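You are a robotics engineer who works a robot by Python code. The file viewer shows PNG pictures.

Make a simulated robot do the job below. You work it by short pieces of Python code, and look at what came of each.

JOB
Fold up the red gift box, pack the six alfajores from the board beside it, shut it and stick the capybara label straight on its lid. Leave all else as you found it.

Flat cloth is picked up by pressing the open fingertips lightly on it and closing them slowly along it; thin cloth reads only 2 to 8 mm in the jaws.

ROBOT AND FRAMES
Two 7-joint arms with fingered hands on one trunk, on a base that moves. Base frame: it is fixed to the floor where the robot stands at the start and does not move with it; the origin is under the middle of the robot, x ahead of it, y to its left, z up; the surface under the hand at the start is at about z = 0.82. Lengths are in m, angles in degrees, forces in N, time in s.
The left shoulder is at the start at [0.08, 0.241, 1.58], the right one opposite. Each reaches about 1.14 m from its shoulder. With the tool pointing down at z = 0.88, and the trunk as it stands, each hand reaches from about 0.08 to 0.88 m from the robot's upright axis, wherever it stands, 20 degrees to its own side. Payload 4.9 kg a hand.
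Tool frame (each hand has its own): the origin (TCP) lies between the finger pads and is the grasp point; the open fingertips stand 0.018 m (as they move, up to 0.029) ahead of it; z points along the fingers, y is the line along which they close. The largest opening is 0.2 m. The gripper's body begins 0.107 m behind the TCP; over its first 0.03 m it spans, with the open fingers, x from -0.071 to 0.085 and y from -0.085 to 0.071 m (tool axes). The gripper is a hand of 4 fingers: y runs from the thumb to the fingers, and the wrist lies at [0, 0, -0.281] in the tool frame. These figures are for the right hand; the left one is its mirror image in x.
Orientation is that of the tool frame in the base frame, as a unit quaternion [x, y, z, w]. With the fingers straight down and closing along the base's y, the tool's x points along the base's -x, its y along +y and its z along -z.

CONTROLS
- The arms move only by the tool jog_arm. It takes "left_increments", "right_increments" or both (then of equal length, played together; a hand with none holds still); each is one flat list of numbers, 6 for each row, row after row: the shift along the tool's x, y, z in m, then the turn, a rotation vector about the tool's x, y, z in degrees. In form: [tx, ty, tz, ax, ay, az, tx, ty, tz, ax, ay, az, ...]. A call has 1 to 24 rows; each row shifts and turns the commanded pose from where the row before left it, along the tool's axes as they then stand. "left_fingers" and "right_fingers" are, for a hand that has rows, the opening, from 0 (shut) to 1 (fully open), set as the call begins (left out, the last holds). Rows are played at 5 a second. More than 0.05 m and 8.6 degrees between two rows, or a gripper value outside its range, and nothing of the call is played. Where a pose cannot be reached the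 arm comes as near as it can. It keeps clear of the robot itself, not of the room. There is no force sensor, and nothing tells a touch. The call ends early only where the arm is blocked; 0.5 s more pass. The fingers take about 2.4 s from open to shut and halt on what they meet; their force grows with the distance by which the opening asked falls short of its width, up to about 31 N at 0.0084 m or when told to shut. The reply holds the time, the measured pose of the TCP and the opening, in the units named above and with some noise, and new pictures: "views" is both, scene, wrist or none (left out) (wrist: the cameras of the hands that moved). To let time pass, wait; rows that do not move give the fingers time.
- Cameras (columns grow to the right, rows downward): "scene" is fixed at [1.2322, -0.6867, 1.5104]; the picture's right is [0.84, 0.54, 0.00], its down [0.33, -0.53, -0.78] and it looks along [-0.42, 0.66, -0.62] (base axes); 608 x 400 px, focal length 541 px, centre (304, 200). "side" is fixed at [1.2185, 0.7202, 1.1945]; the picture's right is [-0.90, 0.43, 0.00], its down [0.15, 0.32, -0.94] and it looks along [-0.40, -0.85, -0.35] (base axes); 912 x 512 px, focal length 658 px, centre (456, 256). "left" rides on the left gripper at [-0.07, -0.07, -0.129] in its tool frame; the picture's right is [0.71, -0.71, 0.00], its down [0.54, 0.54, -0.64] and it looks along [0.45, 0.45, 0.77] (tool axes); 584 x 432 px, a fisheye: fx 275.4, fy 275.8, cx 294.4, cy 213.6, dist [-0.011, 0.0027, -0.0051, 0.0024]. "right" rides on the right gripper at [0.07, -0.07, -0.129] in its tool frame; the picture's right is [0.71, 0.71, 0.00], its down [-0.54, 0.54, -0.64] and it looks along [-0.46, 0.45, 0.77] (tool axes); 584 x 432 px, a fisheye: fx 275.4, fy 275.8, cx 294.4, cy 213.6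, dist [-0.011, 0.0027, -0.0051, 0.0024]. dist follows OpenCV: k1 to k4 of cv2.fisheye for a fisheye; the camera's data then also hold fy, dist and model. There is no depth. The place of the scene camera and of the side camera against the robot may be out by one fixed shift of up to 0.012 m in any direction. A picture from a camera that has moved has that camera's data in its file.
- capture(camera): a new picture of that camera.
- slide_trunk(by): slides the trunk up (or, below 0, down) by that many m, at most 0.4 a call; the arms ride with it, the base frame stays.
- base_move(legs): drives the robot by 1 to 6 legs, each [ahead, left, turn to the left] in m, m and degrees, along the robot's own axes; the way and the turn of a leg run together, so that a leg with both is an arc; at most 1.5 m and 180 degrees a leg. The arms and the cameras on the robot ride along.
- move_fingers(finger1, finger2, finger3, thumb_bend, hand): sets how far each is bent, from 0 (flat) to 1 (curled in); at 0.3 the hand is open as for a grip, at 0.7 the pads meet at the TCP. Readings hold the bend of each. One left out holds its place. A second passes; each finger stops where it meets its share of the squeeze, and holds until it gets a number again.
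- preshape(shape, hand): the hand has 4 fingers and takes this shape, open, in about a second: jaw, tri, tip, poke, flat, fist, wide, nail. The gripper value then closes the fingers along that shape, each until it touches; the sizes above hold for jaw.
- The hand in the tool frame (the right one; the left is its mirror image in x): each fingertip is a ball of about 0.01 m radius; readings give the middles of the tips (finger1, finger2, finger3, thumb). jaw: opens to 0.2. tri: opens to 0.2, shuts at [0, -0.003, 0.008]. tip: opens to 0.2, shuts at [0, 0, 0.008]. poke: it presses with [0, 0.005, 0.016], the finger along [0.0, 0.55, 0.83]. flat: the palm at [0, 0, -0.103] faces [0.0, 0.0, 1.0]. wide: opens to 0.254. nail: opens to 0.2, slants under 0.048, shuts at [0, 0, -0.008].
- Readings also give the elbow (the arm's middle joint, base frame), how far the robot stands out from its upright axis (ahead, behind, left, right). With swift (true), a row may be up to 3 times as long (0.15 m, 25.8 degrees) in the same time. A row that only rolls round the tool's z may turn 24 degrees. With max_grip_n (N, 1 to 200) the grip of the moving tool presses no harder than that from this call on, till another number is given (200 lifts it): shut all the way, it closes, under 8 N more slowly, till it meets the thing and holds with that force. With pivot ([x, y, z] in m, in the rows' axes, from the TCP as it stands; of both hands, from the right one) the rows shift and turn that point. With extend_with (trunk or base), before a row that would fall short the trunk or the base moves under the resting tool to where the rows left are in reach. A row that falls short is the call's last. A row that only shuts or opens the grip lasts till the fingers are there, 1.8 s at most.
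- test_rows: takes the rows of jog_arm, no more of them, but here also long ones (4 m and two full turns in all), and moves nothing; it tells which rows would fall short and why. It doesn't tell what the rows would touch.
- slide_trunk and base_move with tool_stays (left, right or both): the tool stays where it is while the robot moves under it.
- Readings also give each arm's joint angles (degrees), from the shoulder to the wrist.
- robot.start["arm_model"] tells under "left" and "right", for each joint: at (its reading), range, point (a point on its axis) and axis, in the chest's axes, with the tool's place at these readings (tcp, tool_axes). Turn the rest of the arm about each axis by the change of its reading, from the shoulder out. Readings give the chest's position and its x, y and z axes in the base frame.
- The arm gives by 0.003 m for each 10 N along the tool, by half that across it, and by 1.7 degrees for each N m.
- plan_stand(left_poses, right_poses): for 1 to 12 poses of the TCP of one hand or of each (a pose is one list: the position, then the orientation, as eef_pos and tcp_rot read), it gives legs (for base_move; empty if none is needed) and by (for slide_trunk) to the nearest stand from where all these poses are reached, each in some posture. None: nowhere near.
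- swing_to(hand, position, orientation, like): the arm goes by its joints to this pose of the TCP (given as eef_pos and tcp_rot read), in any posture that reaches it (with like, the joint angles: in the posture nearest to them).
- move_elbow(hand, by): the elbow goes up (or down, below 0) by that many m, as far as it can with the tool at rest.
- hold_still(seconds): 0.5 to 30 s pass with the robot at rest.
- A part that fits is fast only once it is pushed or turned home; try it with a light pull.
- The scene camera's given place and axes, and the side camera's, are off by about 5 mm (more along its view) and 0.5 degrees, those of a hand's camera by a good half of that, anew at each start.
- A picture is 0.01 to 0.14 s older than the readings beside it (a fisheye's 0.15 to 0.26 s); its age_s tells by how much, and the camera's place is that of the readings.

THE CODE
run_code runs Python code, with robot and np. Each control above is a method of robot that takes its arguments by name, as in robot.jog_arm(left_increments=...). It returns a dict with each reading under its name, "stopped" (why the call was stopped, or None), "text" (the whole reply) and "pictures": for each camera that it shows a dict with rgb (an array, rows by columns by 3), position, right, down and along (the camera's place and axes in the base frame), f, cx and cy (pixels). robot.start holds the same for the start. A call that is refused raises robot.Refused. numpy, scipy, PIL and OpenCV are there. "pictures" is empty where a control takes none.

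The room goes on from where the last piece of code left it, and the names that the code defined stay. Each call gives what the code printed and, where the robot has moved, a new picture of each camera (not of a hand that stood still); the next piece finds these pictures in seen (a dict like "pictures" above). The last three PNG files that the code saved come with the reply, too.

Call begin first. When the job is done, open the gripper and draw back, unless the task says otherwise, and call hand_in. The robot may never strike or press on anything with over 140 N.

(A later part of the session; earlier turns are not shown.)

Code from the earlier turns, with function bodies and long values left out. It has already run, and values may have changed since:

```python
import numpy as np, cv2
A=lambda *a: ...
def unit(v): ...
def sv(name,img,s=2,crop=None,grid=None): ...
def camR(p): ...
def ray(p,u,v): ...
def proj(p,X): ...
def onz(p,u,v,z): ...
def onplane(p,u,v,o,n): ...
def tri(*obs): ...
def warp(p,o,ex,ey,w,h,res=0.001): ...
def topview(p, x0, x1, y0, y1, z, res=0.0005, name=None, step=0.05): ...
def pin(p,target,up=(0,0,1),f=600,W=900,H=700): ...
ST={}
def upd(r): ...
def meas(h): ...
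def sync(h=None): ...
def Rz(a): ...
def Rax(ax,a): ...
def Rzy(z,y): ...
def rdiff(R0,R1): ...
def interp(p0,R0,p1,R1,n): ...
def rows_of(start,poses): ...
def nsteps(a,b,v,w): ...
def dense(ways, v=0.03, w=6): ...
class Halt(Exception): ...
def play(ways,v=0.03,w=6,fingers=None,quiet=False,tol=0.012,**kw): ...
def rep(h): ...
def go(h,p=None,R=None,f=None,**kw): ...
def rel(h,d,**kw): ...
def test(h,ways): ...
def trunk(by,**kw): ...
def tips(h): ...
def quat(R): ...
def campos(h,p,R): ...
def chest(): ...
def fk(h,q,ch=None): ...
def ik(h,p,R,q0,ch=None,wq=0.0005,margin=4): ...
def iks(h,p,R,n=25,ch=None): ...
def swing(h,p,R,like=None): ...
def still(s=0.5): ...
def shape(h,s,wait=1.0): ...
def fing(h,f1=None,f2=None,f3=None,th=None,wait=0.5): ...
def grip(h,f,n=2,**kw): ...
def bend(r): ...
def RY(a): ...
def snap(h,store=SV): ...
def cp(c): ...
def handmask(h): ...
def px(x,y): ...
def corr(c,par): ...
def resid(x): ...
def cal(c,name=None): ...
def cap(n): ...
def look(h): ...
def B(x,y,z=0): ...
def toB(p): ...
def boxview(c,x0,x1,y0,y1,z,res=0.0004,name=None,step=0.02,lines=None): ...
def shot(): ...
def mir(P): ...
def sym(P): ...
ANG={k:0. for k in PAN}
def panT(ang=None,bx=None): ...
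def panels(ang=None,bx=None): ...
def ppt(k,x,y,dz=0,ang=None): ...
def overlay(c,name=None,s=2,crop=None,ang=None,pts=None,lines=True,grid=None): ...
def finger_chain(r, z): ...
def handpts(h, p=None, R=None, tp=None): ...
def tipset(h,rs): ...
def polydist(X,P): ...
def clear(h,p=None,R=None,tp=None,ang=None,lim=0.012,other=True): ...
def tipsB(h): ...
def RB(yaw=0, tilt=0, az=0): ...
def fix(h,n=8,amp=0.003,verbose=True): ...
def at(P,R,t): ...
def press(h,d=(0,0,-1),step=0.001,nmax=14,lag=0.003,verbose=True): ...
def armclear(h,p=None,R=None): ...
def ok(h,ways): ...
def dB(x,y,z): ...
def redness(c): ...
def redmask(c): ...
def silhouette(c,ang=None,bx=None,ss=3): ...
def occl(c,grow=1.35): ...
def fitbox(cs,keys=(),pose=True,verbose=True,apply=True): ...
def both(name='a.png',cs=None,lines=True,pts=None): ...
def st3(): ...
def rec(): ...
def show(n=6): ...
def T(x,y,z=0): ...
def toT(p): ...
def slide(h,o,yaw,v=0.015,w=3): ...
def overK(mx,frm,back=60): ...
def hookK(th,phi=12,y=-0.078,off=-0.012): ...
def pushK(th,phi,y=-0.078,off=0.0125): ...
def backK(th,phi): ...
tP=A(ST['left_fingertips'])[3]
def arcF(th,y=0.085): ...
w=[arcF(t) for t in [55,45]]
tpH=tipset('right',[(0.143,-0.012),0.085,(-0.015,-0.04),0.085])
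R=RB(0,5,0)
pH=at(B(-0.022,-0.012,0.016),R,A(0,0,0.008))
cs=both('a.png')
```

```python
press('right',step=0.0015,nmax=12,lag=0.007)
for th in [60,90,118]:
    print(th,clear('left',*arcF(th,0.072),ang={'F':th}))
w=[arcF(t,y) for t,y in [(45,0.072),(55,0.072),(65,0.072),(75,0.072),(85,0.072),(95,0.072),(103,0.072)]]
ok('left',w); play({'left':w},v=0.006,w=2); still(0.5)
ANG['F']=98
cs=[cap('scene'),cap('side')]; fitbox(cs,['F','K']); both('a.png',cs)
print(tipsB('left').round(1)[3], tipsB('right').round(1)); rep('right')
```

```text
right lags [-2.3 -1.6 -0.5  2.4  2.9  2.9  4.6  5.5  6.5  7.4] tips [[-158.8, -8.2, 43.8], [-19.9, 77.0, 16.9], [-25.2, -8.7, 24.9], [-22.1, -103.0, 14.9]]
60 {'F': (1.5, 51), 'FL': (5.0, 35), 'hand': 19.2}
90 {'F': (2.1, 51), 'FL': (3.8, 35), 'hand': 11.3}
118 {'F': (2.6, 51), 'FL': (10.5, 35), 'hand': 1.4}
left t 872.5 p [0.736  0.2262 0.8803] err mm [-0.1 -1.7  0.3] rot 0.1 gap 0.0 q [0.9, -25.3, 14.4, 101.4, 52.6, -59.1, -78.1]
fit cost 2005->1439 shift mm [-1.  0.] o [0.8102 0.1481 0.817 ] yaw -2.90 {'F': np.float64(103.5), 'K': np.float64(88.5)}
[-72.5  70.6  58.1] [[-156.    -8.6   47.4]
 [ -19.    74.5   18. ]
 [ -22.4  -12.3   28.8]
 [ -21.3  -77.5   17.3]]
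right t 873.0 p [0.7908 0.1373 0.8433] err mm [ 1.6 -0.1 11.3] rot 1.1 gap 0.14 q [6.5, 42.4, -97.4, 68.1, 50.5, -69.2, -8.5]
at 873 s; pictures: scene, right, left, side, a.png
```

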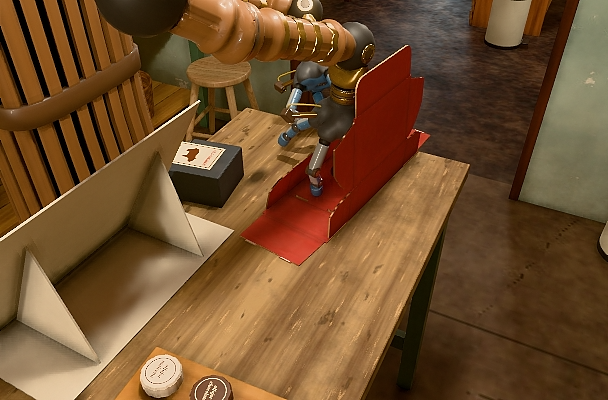

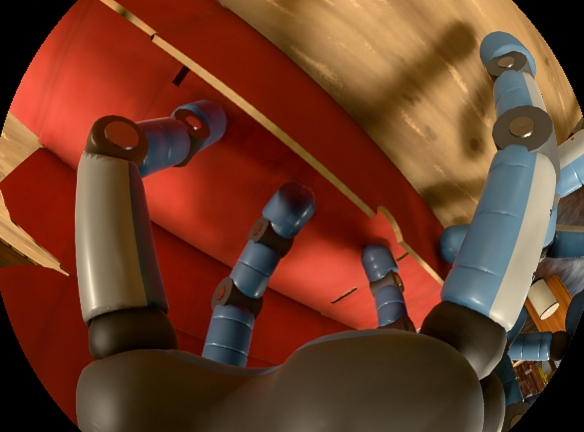

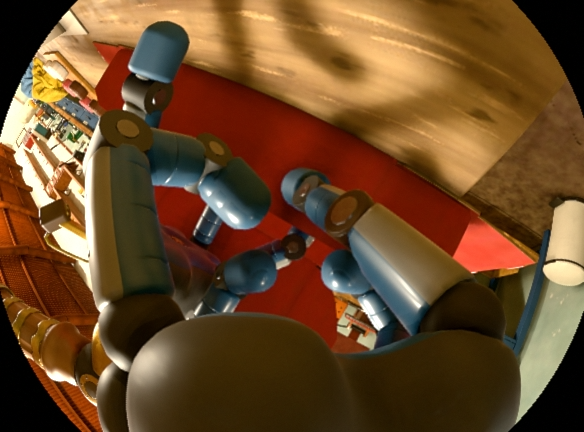

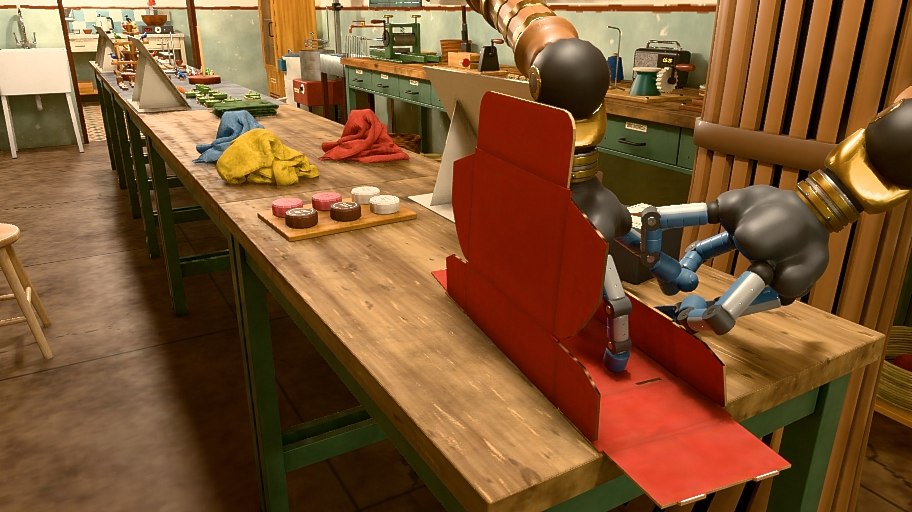

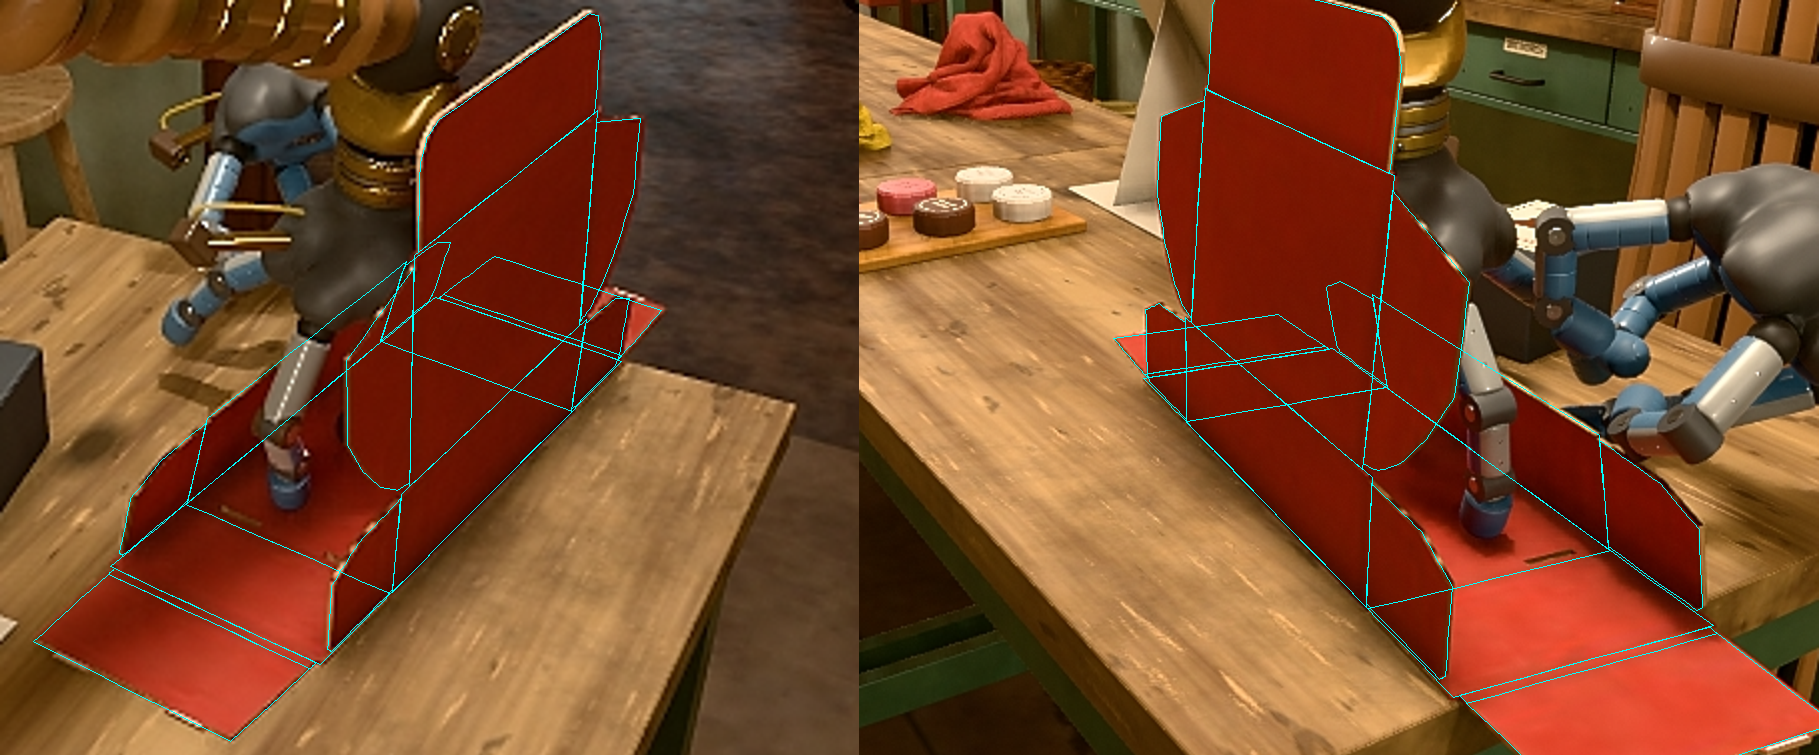

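```python
w=[arcF(t,y) for t,y in [(106,0.079),(111,0.085),(117,0.087)]]
for p,R in w: print(clear('left',p,R,ang={'F':115}))
print(clear('right',ang={'F':118}))
ok('left',w); play({'left':w},v=0.004,w=2); still(1.0)
ANG['F']=115
cs=[cap('scene'),cap('side')]; fitbox(cs,['F','K']); both('a.png',cs)
print(tipsB('left').round(1)[3], tipsB('right').round(1)); rep('right')
```

```text
{'F': (10.2, 51), 'hand': 13.6}
{'F': (5.6, 51), 'hand': 18.0}
{'F': (0.2, 51), 'FL': (8.9, 35), 'hand': 18.9}
{'base': (5.2, 51), 'F': (11.9, 45), 'lid': (10.1, 56), 'table': (6.7, 51), 'hand': 6.7}
left t 874.6 p [0.7479 0.2407 0.8789] err mm [ 0.2 -0.9  2.1] rot 0.3 gap 0.0 q [0.8, -23.2, 15.9, 99.7, 52.6, -60.5, -78.3]
fit cost 2438->2200 shift mm [0. 0.] o [0.8102 0.1481 0.817 ] yaw -2.90 {'F': np.float64(118.0), 'K': np.float64(88.5)}
[-61.3  86.1  56.6] [[-156.1   -9.    47.4]
 [ -19.3   74.4   18. ]
 [ -22.5  -12.4   28.8]
 [ -21.2  -77.6   17.2]]
right t 875.6 p [0.7907 0.1372 0.8433] err mm [ 1.5 -0.2 11.3] rot 1.0 gap 0.14 q [6.5, 42.4, -97.4, 68.0, 50.5, -69.2, -8.5]
at 876 s; pictures: scene, left, side, a.png
```

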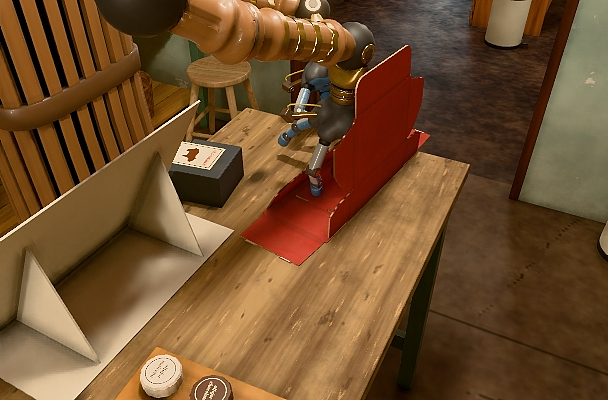

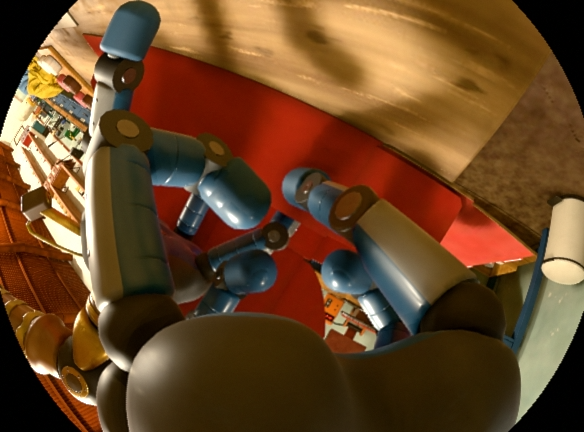

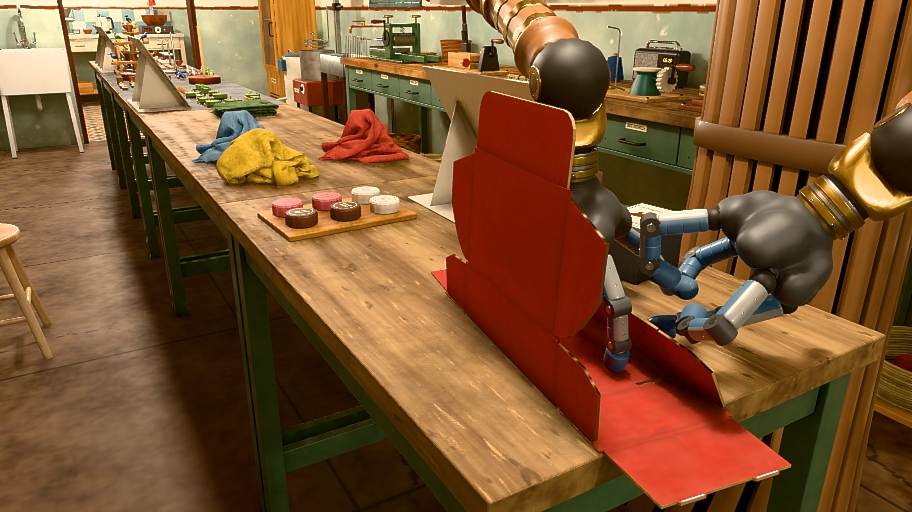

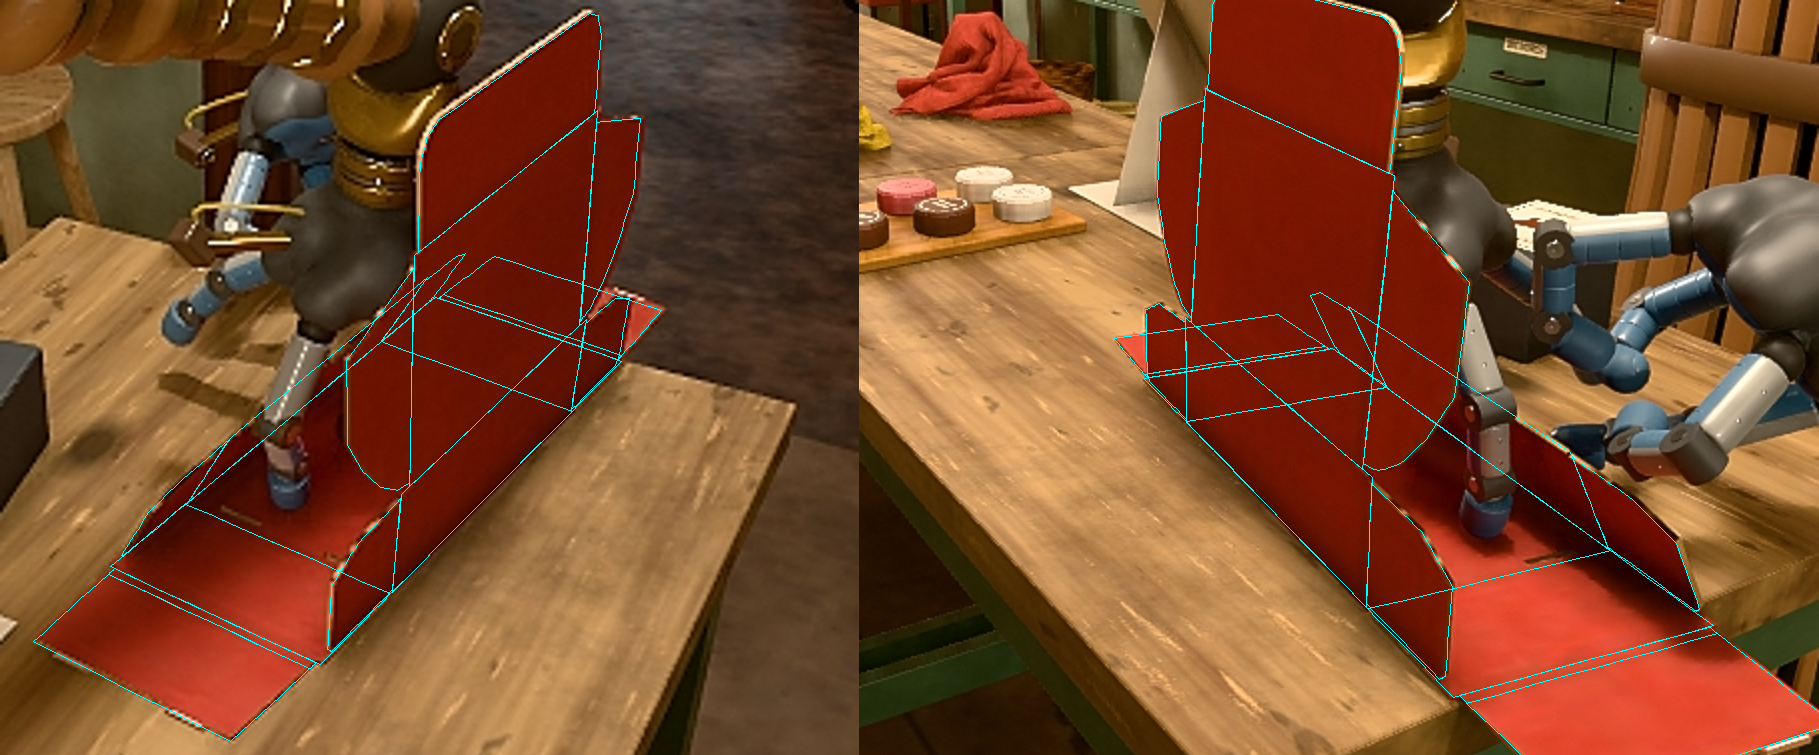

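```python
def backF(seq,y=0.087):
    for t in seq:
        go('left',*arcF(t,y),v=0.008,w=3,quiet=True); still(1.0)
        old=ANG['F']; ANG['F']=min(old,t+3)
        cs=[cap('scene'),cap('side')]; fitbox(cs,['F'],pose=False,verbose=False); print(t,ANG['F'])
        if ANG['F']>t+8: break
    return cs
cs=backF([105,92,80,68,56]); both('a.png',cs)
```

```text
105 105.0
92 92.0
80 85.0
68 77.0
at 884 s; pictures: scene, left, side, a.png
```

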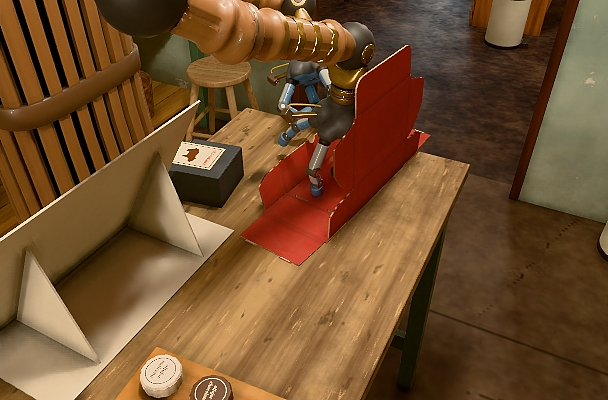

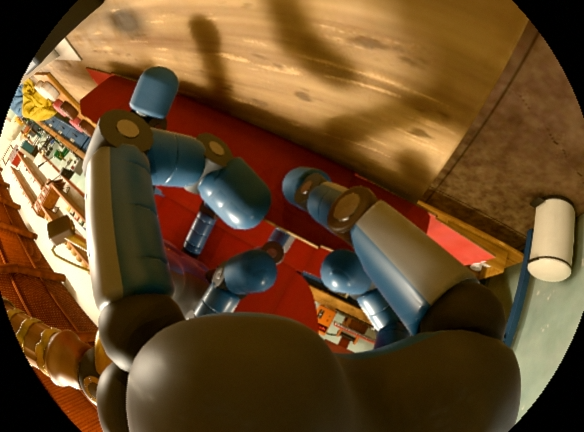

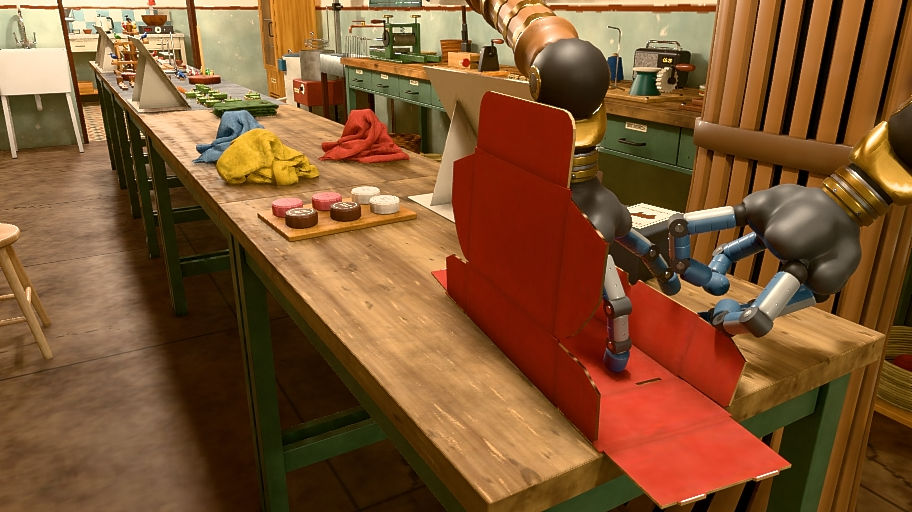

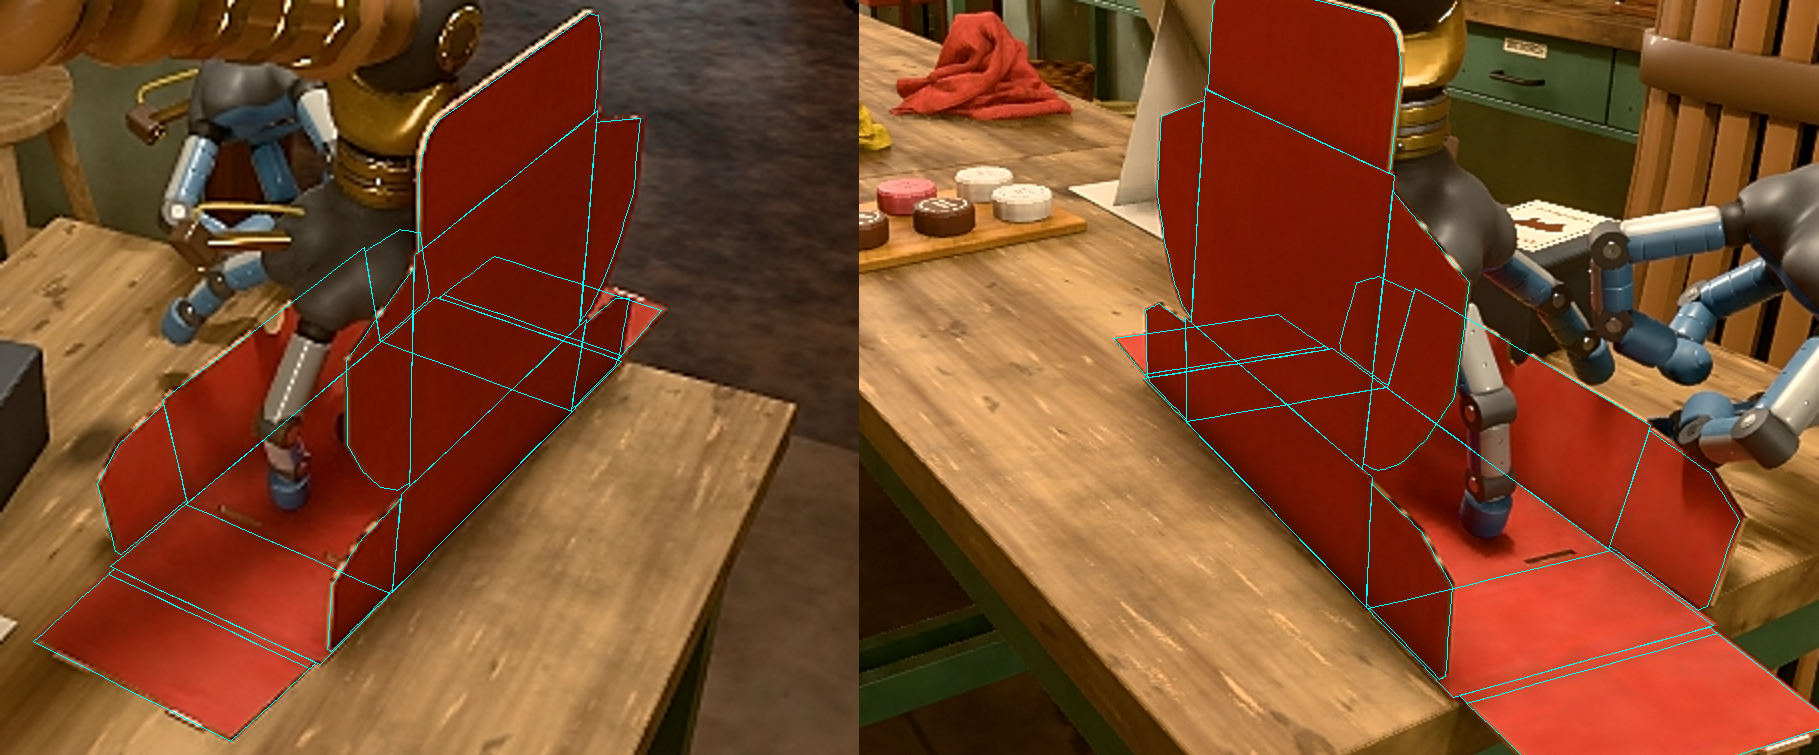

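```python
for i in range(4):
    still(2.0); cs=[cap('scene'),cap('side')]; fitbox(cs,['F'],pose=False,verbose=False); print(ST['time'],ANG['F'])
print(clear('left'))
go('left',*arcF(50,0.087),v=0.008,w=3,quiet=True)
for i in range(3):
    still(2.0); cs=[cap('scene'),cap('side')]; fitbox(cs,['F'],pose=False,verbose=False); print(ST['time'],ANG['F'])
print(clear('left')); c=cap('left'); overlay(c,'a.png',2)
```

```text
885.6 76.5
887.6 76.5
889.6 76.5
891.6 76.5
{'F': (8.8, 51), 'FL': (5.1, 35), 'hand': 31.4}
894.6 60.0
896.6 58.0
898.6 58.0
{'F': (6.9, 51), 'FL': (4.4, 35), 'hand': 36.8}
at 899 s; pictures: scene, left, side, a.png
```

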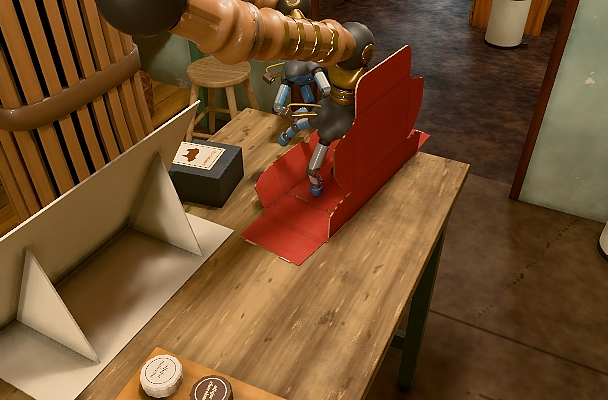

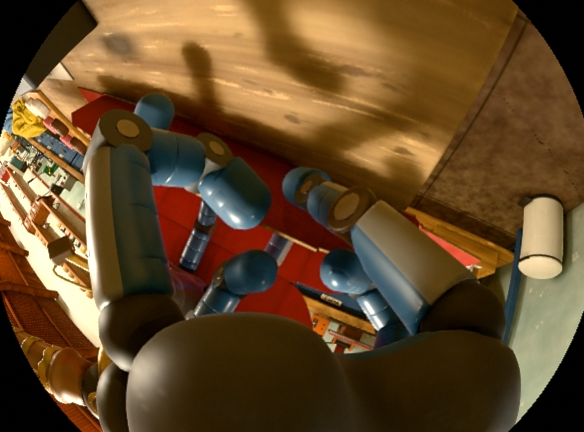

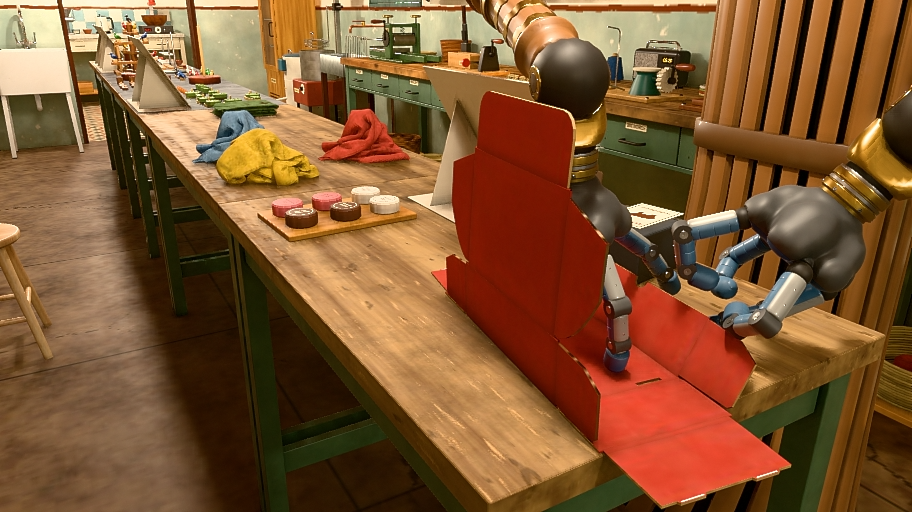

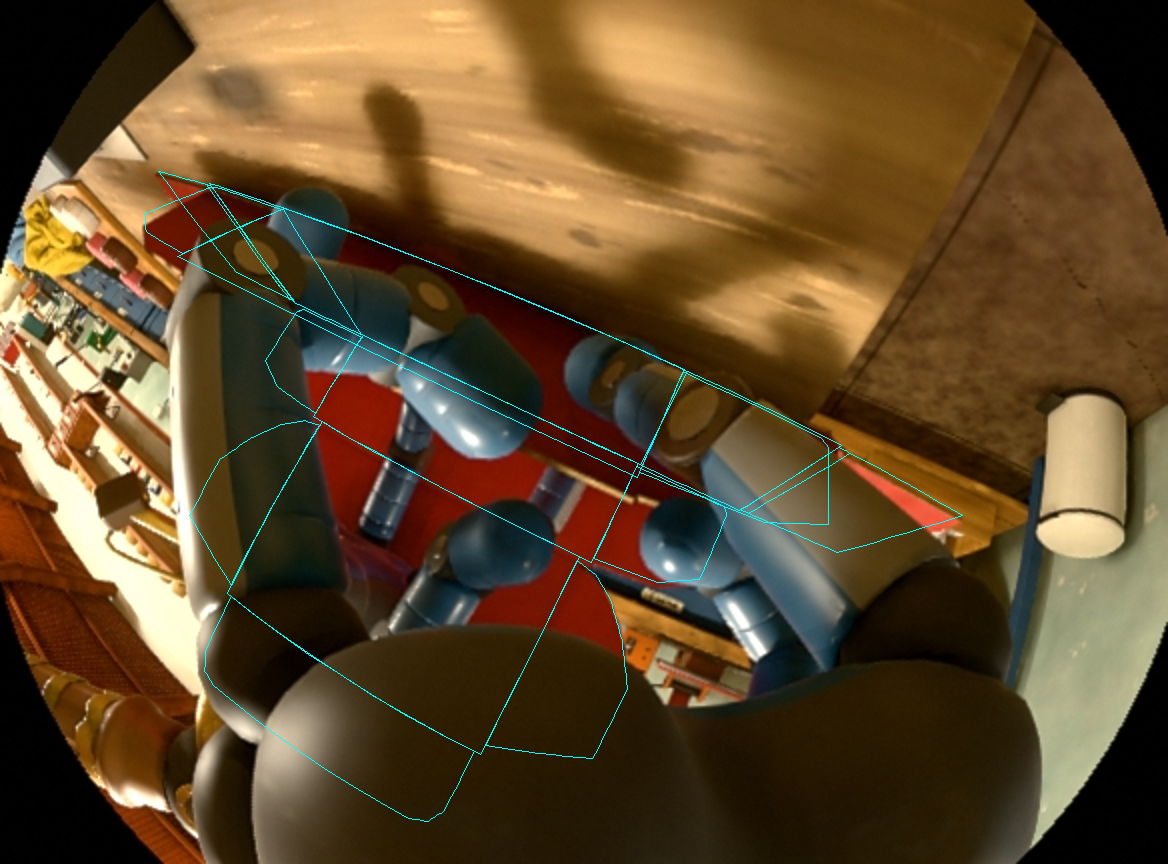

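```python
cs=[cap('scene'),cap('side')]; cl=cap('left'); cr=cap('right')
print(tipsB('left').round(1))
X,r=handpts('left')
P=ppt('FL',-0.144,0.125)
u,v=proj(cs[1],P).astype(int); a=np.array(overlay(cs[1],None,7,(u-70,v-55,u+70,v+55),lines=False,pts=tips('left')))
u,v=proj(cs[0],P).astype(int); b=np.array(overlay(cs[0],None,10,(u-40,v-38,u+40,v+39),lines=False,pts=tips('left')))
sv('a.png',np.hstack([a,b]),1)
g=pin(cl,P,f=900); g['rgb']=np.clip((g['rgb']/255.)**0.6*255,0,255).astype(np.uint8); overlay(g,'b.png',1,pts=tips('left'))
g=pin(cr,P,f=1200); g['rgb']=np.clip((g['rgb']/255.)**0.6*255,0,255).astype(np.uint8); overlay(g,'c.png',1,pts=tips('left'))
```

```text
[[-164.8   76.9   79.6]
 [-124.2   90.1  101.6]
 [-125.6  132.6   80.1]
 [-121.6   89.    43.9]]
at 899 s; pictures: a.png, b.png, c.png
```

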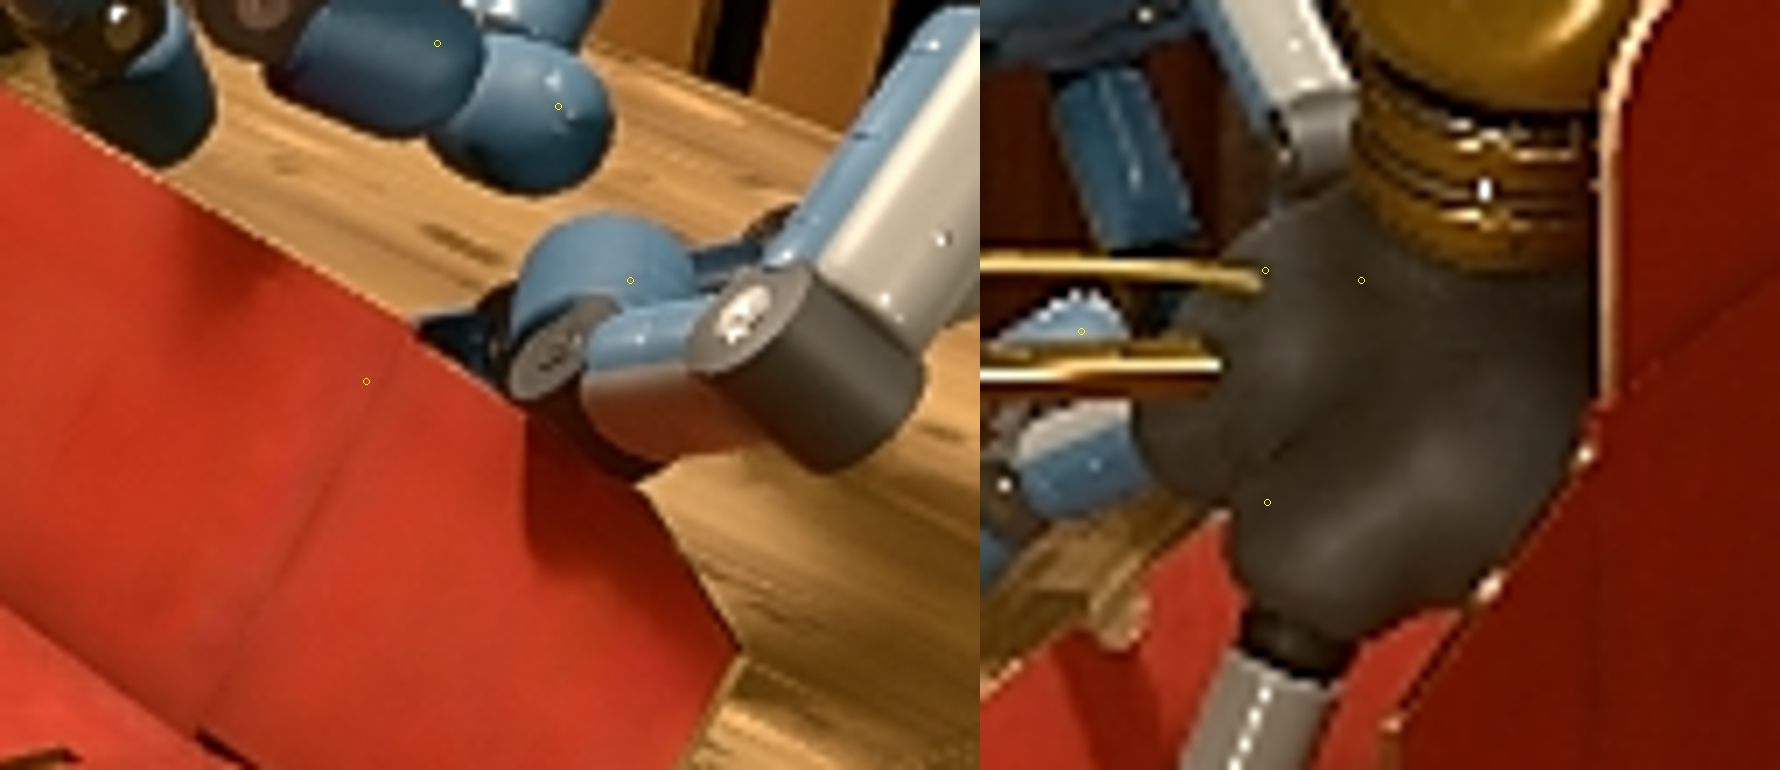

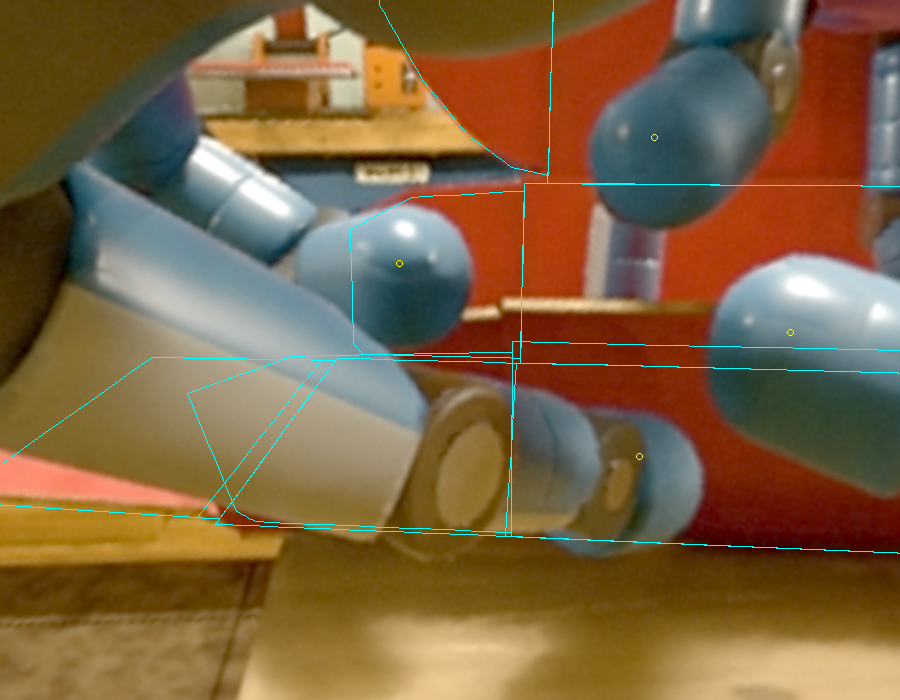

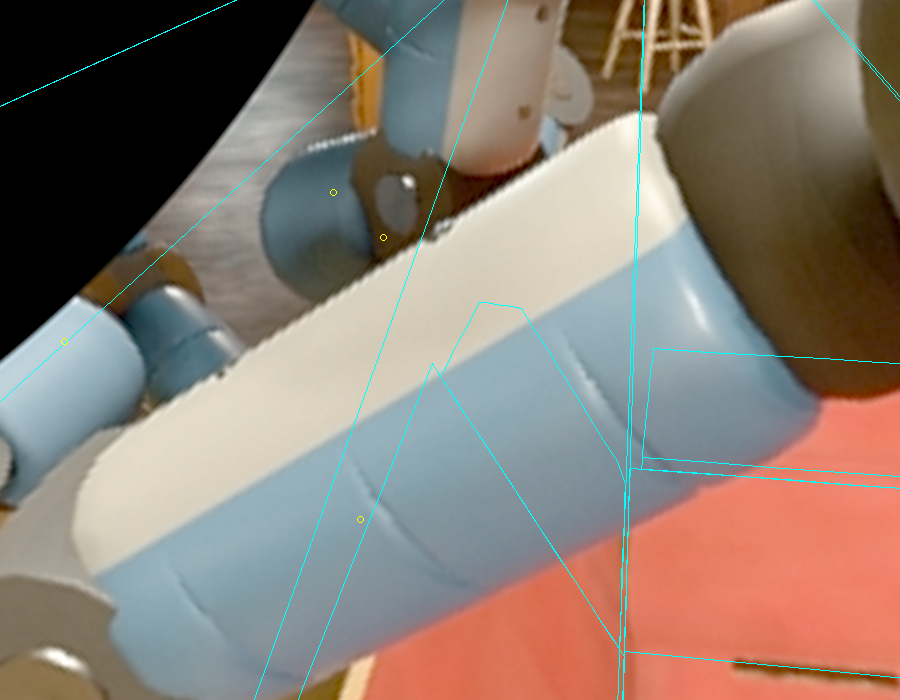

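```python
def handpts(h,p=None,R=None,tp=None):
    if p is None: p,R=meas(h)
    tp=A(ST[h+'_fingertips']) if tp is None else A(tp)
    sx=1 if h=='right' else -1; dirs=[A(sx,0,0),A(0,1,0),A(-sx,0,0),A(0,-1,0)]; S=[]
    for d,t in zip(dirs,tp):
        ch=[d*r+A(0,0,z) for r,z in finger_chain(t@d,t[2])]
        for a,b,n,rad,re in [(ch[0],ch[1],6,.0125,.015),(ch[1],ch[2],4,.0115,.0145),(ch[2],ch[3],3,.0115,.0115)]:
            S+=[(a+(b-a)*(i+1)/n,re if i==n-1 else rad) for i in range(n)]
    for a in np.arange(0,360,45): S.append((A(.046*np.cos(np.radians(a)),.046*np.sin(np.radians(a)),-.125),.026))
    S+=[(A(0,0,-.15),.05),(A(0,0,-.2),.04),(A(0,0,-.24),.045),(A(0,0,-.281),.055),(A(.075*sx,-.075,-.142),.022)]
    return np.array([R@c+p for c,r in S]),np.array([r for c,r in S])
def nontip(h,p,R,ang=None,skip=(48,49,50,51),tp=None,keys=None):
    X,r=handpts(h,p,R,tp); m=np.ones(len(X),bool); m[list(skip)]=False; out={}
    for k,P in panels(ang).items():
        if keys and k not in keys: continue
        d=polydist(X[m],P)-r[m]; out[k]=(round(float(d.min()*1000),1),int(np.arange(len(X))[m][d.argmin()]))
    k=min(out,key=lambda k:out[k][0]); return k,out[k]
def arcF2(th,y=0.085,s=0.060,tl=46,az=160,yaw=250):
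    R=RB(yaw,tl,az); return at(ppt('F',-0.0745-s,y,-0.0125,ang={'F':th}),R,tP),R
for tl,az,yaw in [(46,145,235),(46,160,250),(50,170,260),(52,160,250)]:
    print(tl,az,[ (th,nontip('left',*arcF2(th,tl=tl,az=az,yaw=yaw),ang={'F':th}),clear('left',*arcF2(th,tl=tl,az=az,yaw=yaw),ang={'F':th}).get('hand')) for th in [60,90,118]])
    test('left',[arcF2(th,tl=tl,az=az,yaw=yaw) for th in [60,90,118]])
cs=both('a.png')
```

```text
46 145 [(60, ('FL', (-0.5, 35)), 40.0), (90, ('FL', (5.1, 35)), 23.3), (118, ('FL', (12.1, 35)), 14.8)]
every row is in reach
left fingertips at the last pose, as now bent (base frame): [[0.711, 0.229, 0.91], [0.75, 0.242, 0.935], [0.753, 0.283, 0.91], [0.758, 0.236, 0.878]]
46 160 [(60, ('FL', (5.3, 35)), 27.3), (90, ('FL', (12.9, 35)), 20.4), (118, ('FL', (19.2, 35)), 1.6)]
every row is in reach
left fingertips at the last pose, as now bent (base frame): [[0.714, 0.217, 0.91], [0.748, 0.24, 0.935], [0.741, 0.28, 0.91], [0.758, 0.236, 0.878]]
50 170 [(60, ('FL', (14.0, 35)), 14.1), (90, ('FL', (21.3, 35)), 6.8), (118, ('FL', (26.6, 35)), -12.3)]
every row is in reach
left fingertips at the last pose, as now bent (base frame): [[0.716, 0.211, 0.908], [0.744, 0.239, 0.935], [0.731, 0.277, 0.908], [0.758, 0.236, 0.878]]
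52 160 [(60, ('FL', (5.5, 35)), 28.9), (90, ('FL', (12.9, 35)), 19.8), (118, ('FL', (18.8, 35)), 3.9)]
every row is in reach
left fingertips at the last pose, as now bent (base frame): [[0.711, 0.219, 0.906], [0.743, 0.242, 0.934], [0.738, 0.281, 0.906], [0.758, 0.236, 0.878]]
at 899 s; pictures: scene, side, a.png
```

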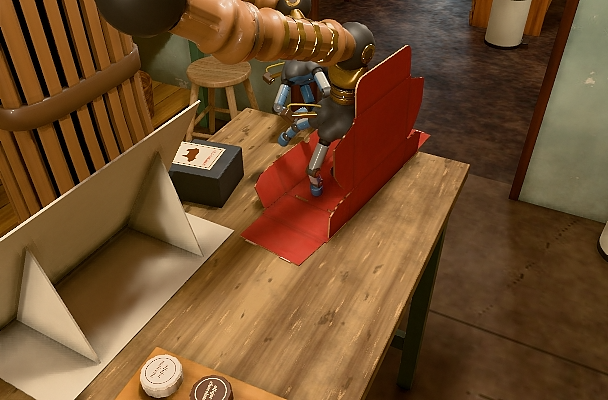

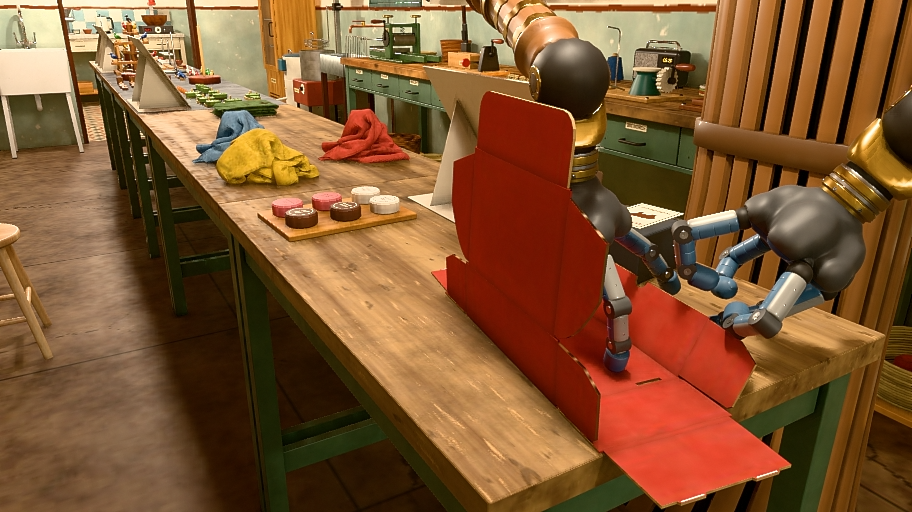

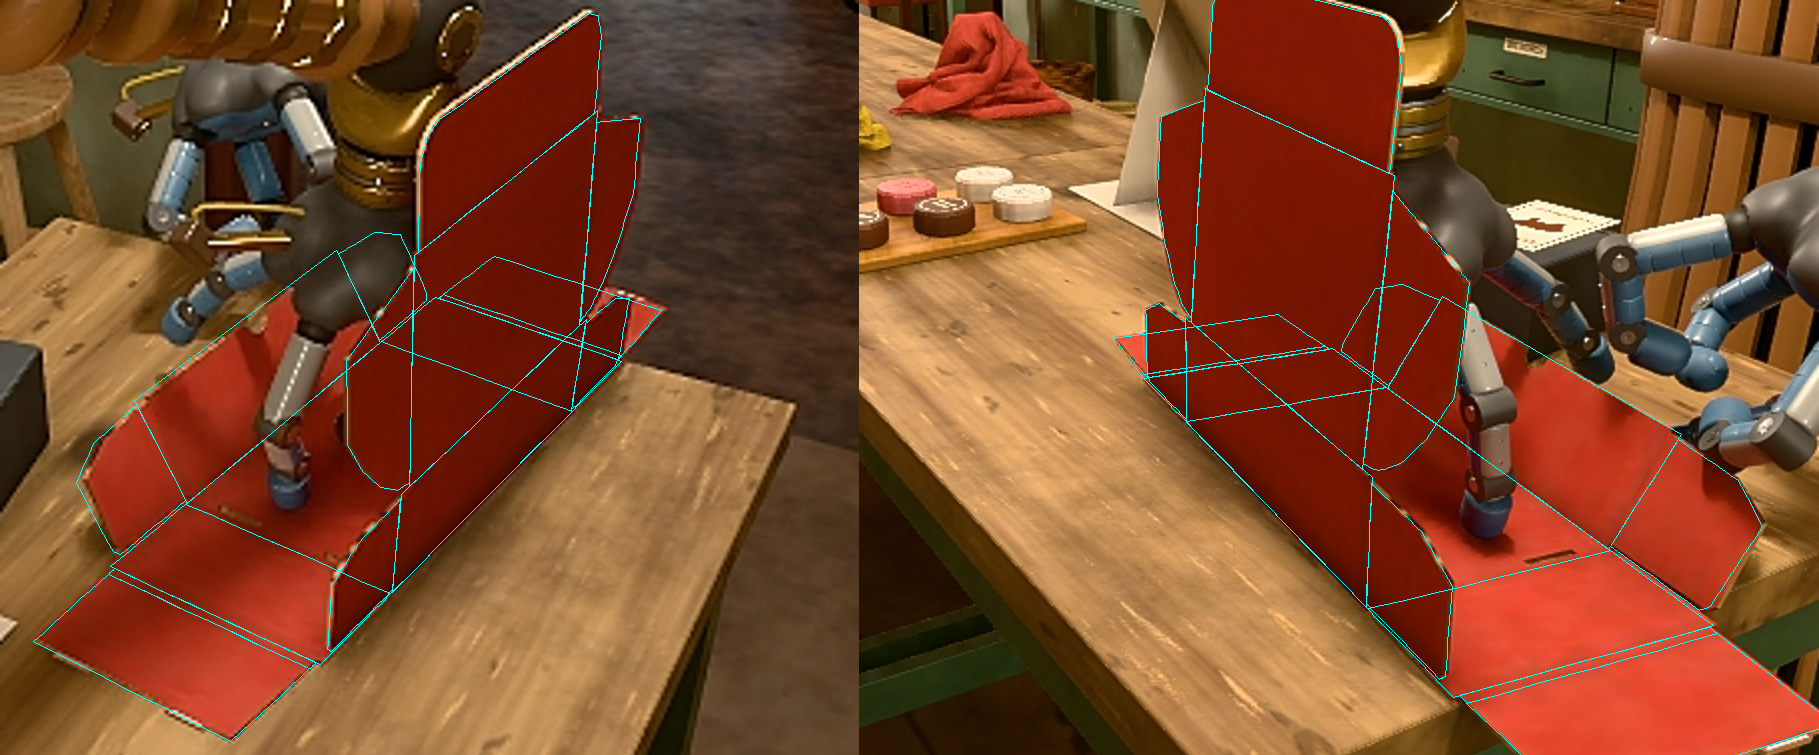

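```python
def aF(th,y=0.093,s=0.060):
    az=np.interp(th,[60,90,118],[168,160,150]); return arcF2(th,y,s,48,az,az+90)
for th in [60,75,90,105,117]: print(th,nontip('left',*aF(th),ang={'F':th}),clear('left',*aF(th),ang={'F':th}).get('hand'))
rel('left',[0,0,0.004],v=0.004,quiet=True)
w=[aF(t) for t in [58,66,75,85,95,105,111,116]]
ok('left',w); play({'left':w},v=0.006,w=2); still(1.0)
ANG['F']=116; cs=[cap('scene'),cap('side')]; fitbox(cs,['F','FL'])
w=[aF(t) for t in [105,95,85,78]]
play({'left':w},v=0.008,w=3); rel('left',dB(-0.02,0,0.012),v=0.01); still(1.0)
ANG['F']=88; cs=[cap('scene'),cap('side')]; fitbox(cs,['F','FL','FR','K']); both('a.png',cs); print(clear('left'))
```

```text
60 ('FL', (12.4, 35)) 20.2
75 ('FL', (12.8, 35)) 23.0
90 ('FL', (13.2, 35)) 25.4
105 ('FL', (13.0, 35)) 25.9
117 ('FL', (13.5, 35)) 23.6
left t 905.7 p [0.7505 0.2463 0.884 ] err mm [ 0.3 -0.8 -0.2] rot 0.2 gap 0.0 q [-0.9, -25.6, 16.3, 100.8, 55.0, -54.0, -74.9]
fit cost 1874->1842 shift mm [0. 0.] o [0.8102 0.1481 0.817 ] yaw -2.90 {'F': np.float64(117.5), 'FL': np.float64(-1.5)}
left t 908.5 p [0.7102 0.2459 0.882 ] err mm [ 0.2 -2.   1.1] rot 0.2 gap 0.0 q [4.9, -33.3, 9.5, 105.2, 51.5, -41.8, -66.9]
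left t 909.6 p [0.6912 0.2491 0.8927] err mm [ 1.2  0.2 -0.2] rot 0.1 gap 0.0 q [4.8, -36.0, 10.5, 107.9, 52.5, -42.4, -67.3]
fit cost 1476->1453 shift mm [0. 0.] o [0.8102 0.1481 0.817 ] yaw -2.90 {'F': np.float64(88.0), 'FL': np.float64(-0.5), 'FR': np.float64(1.0), 'K': np.float64(88.5)}
{'hand': 40.8}
at 911 s; pictures: scene, left, side, a.png
```

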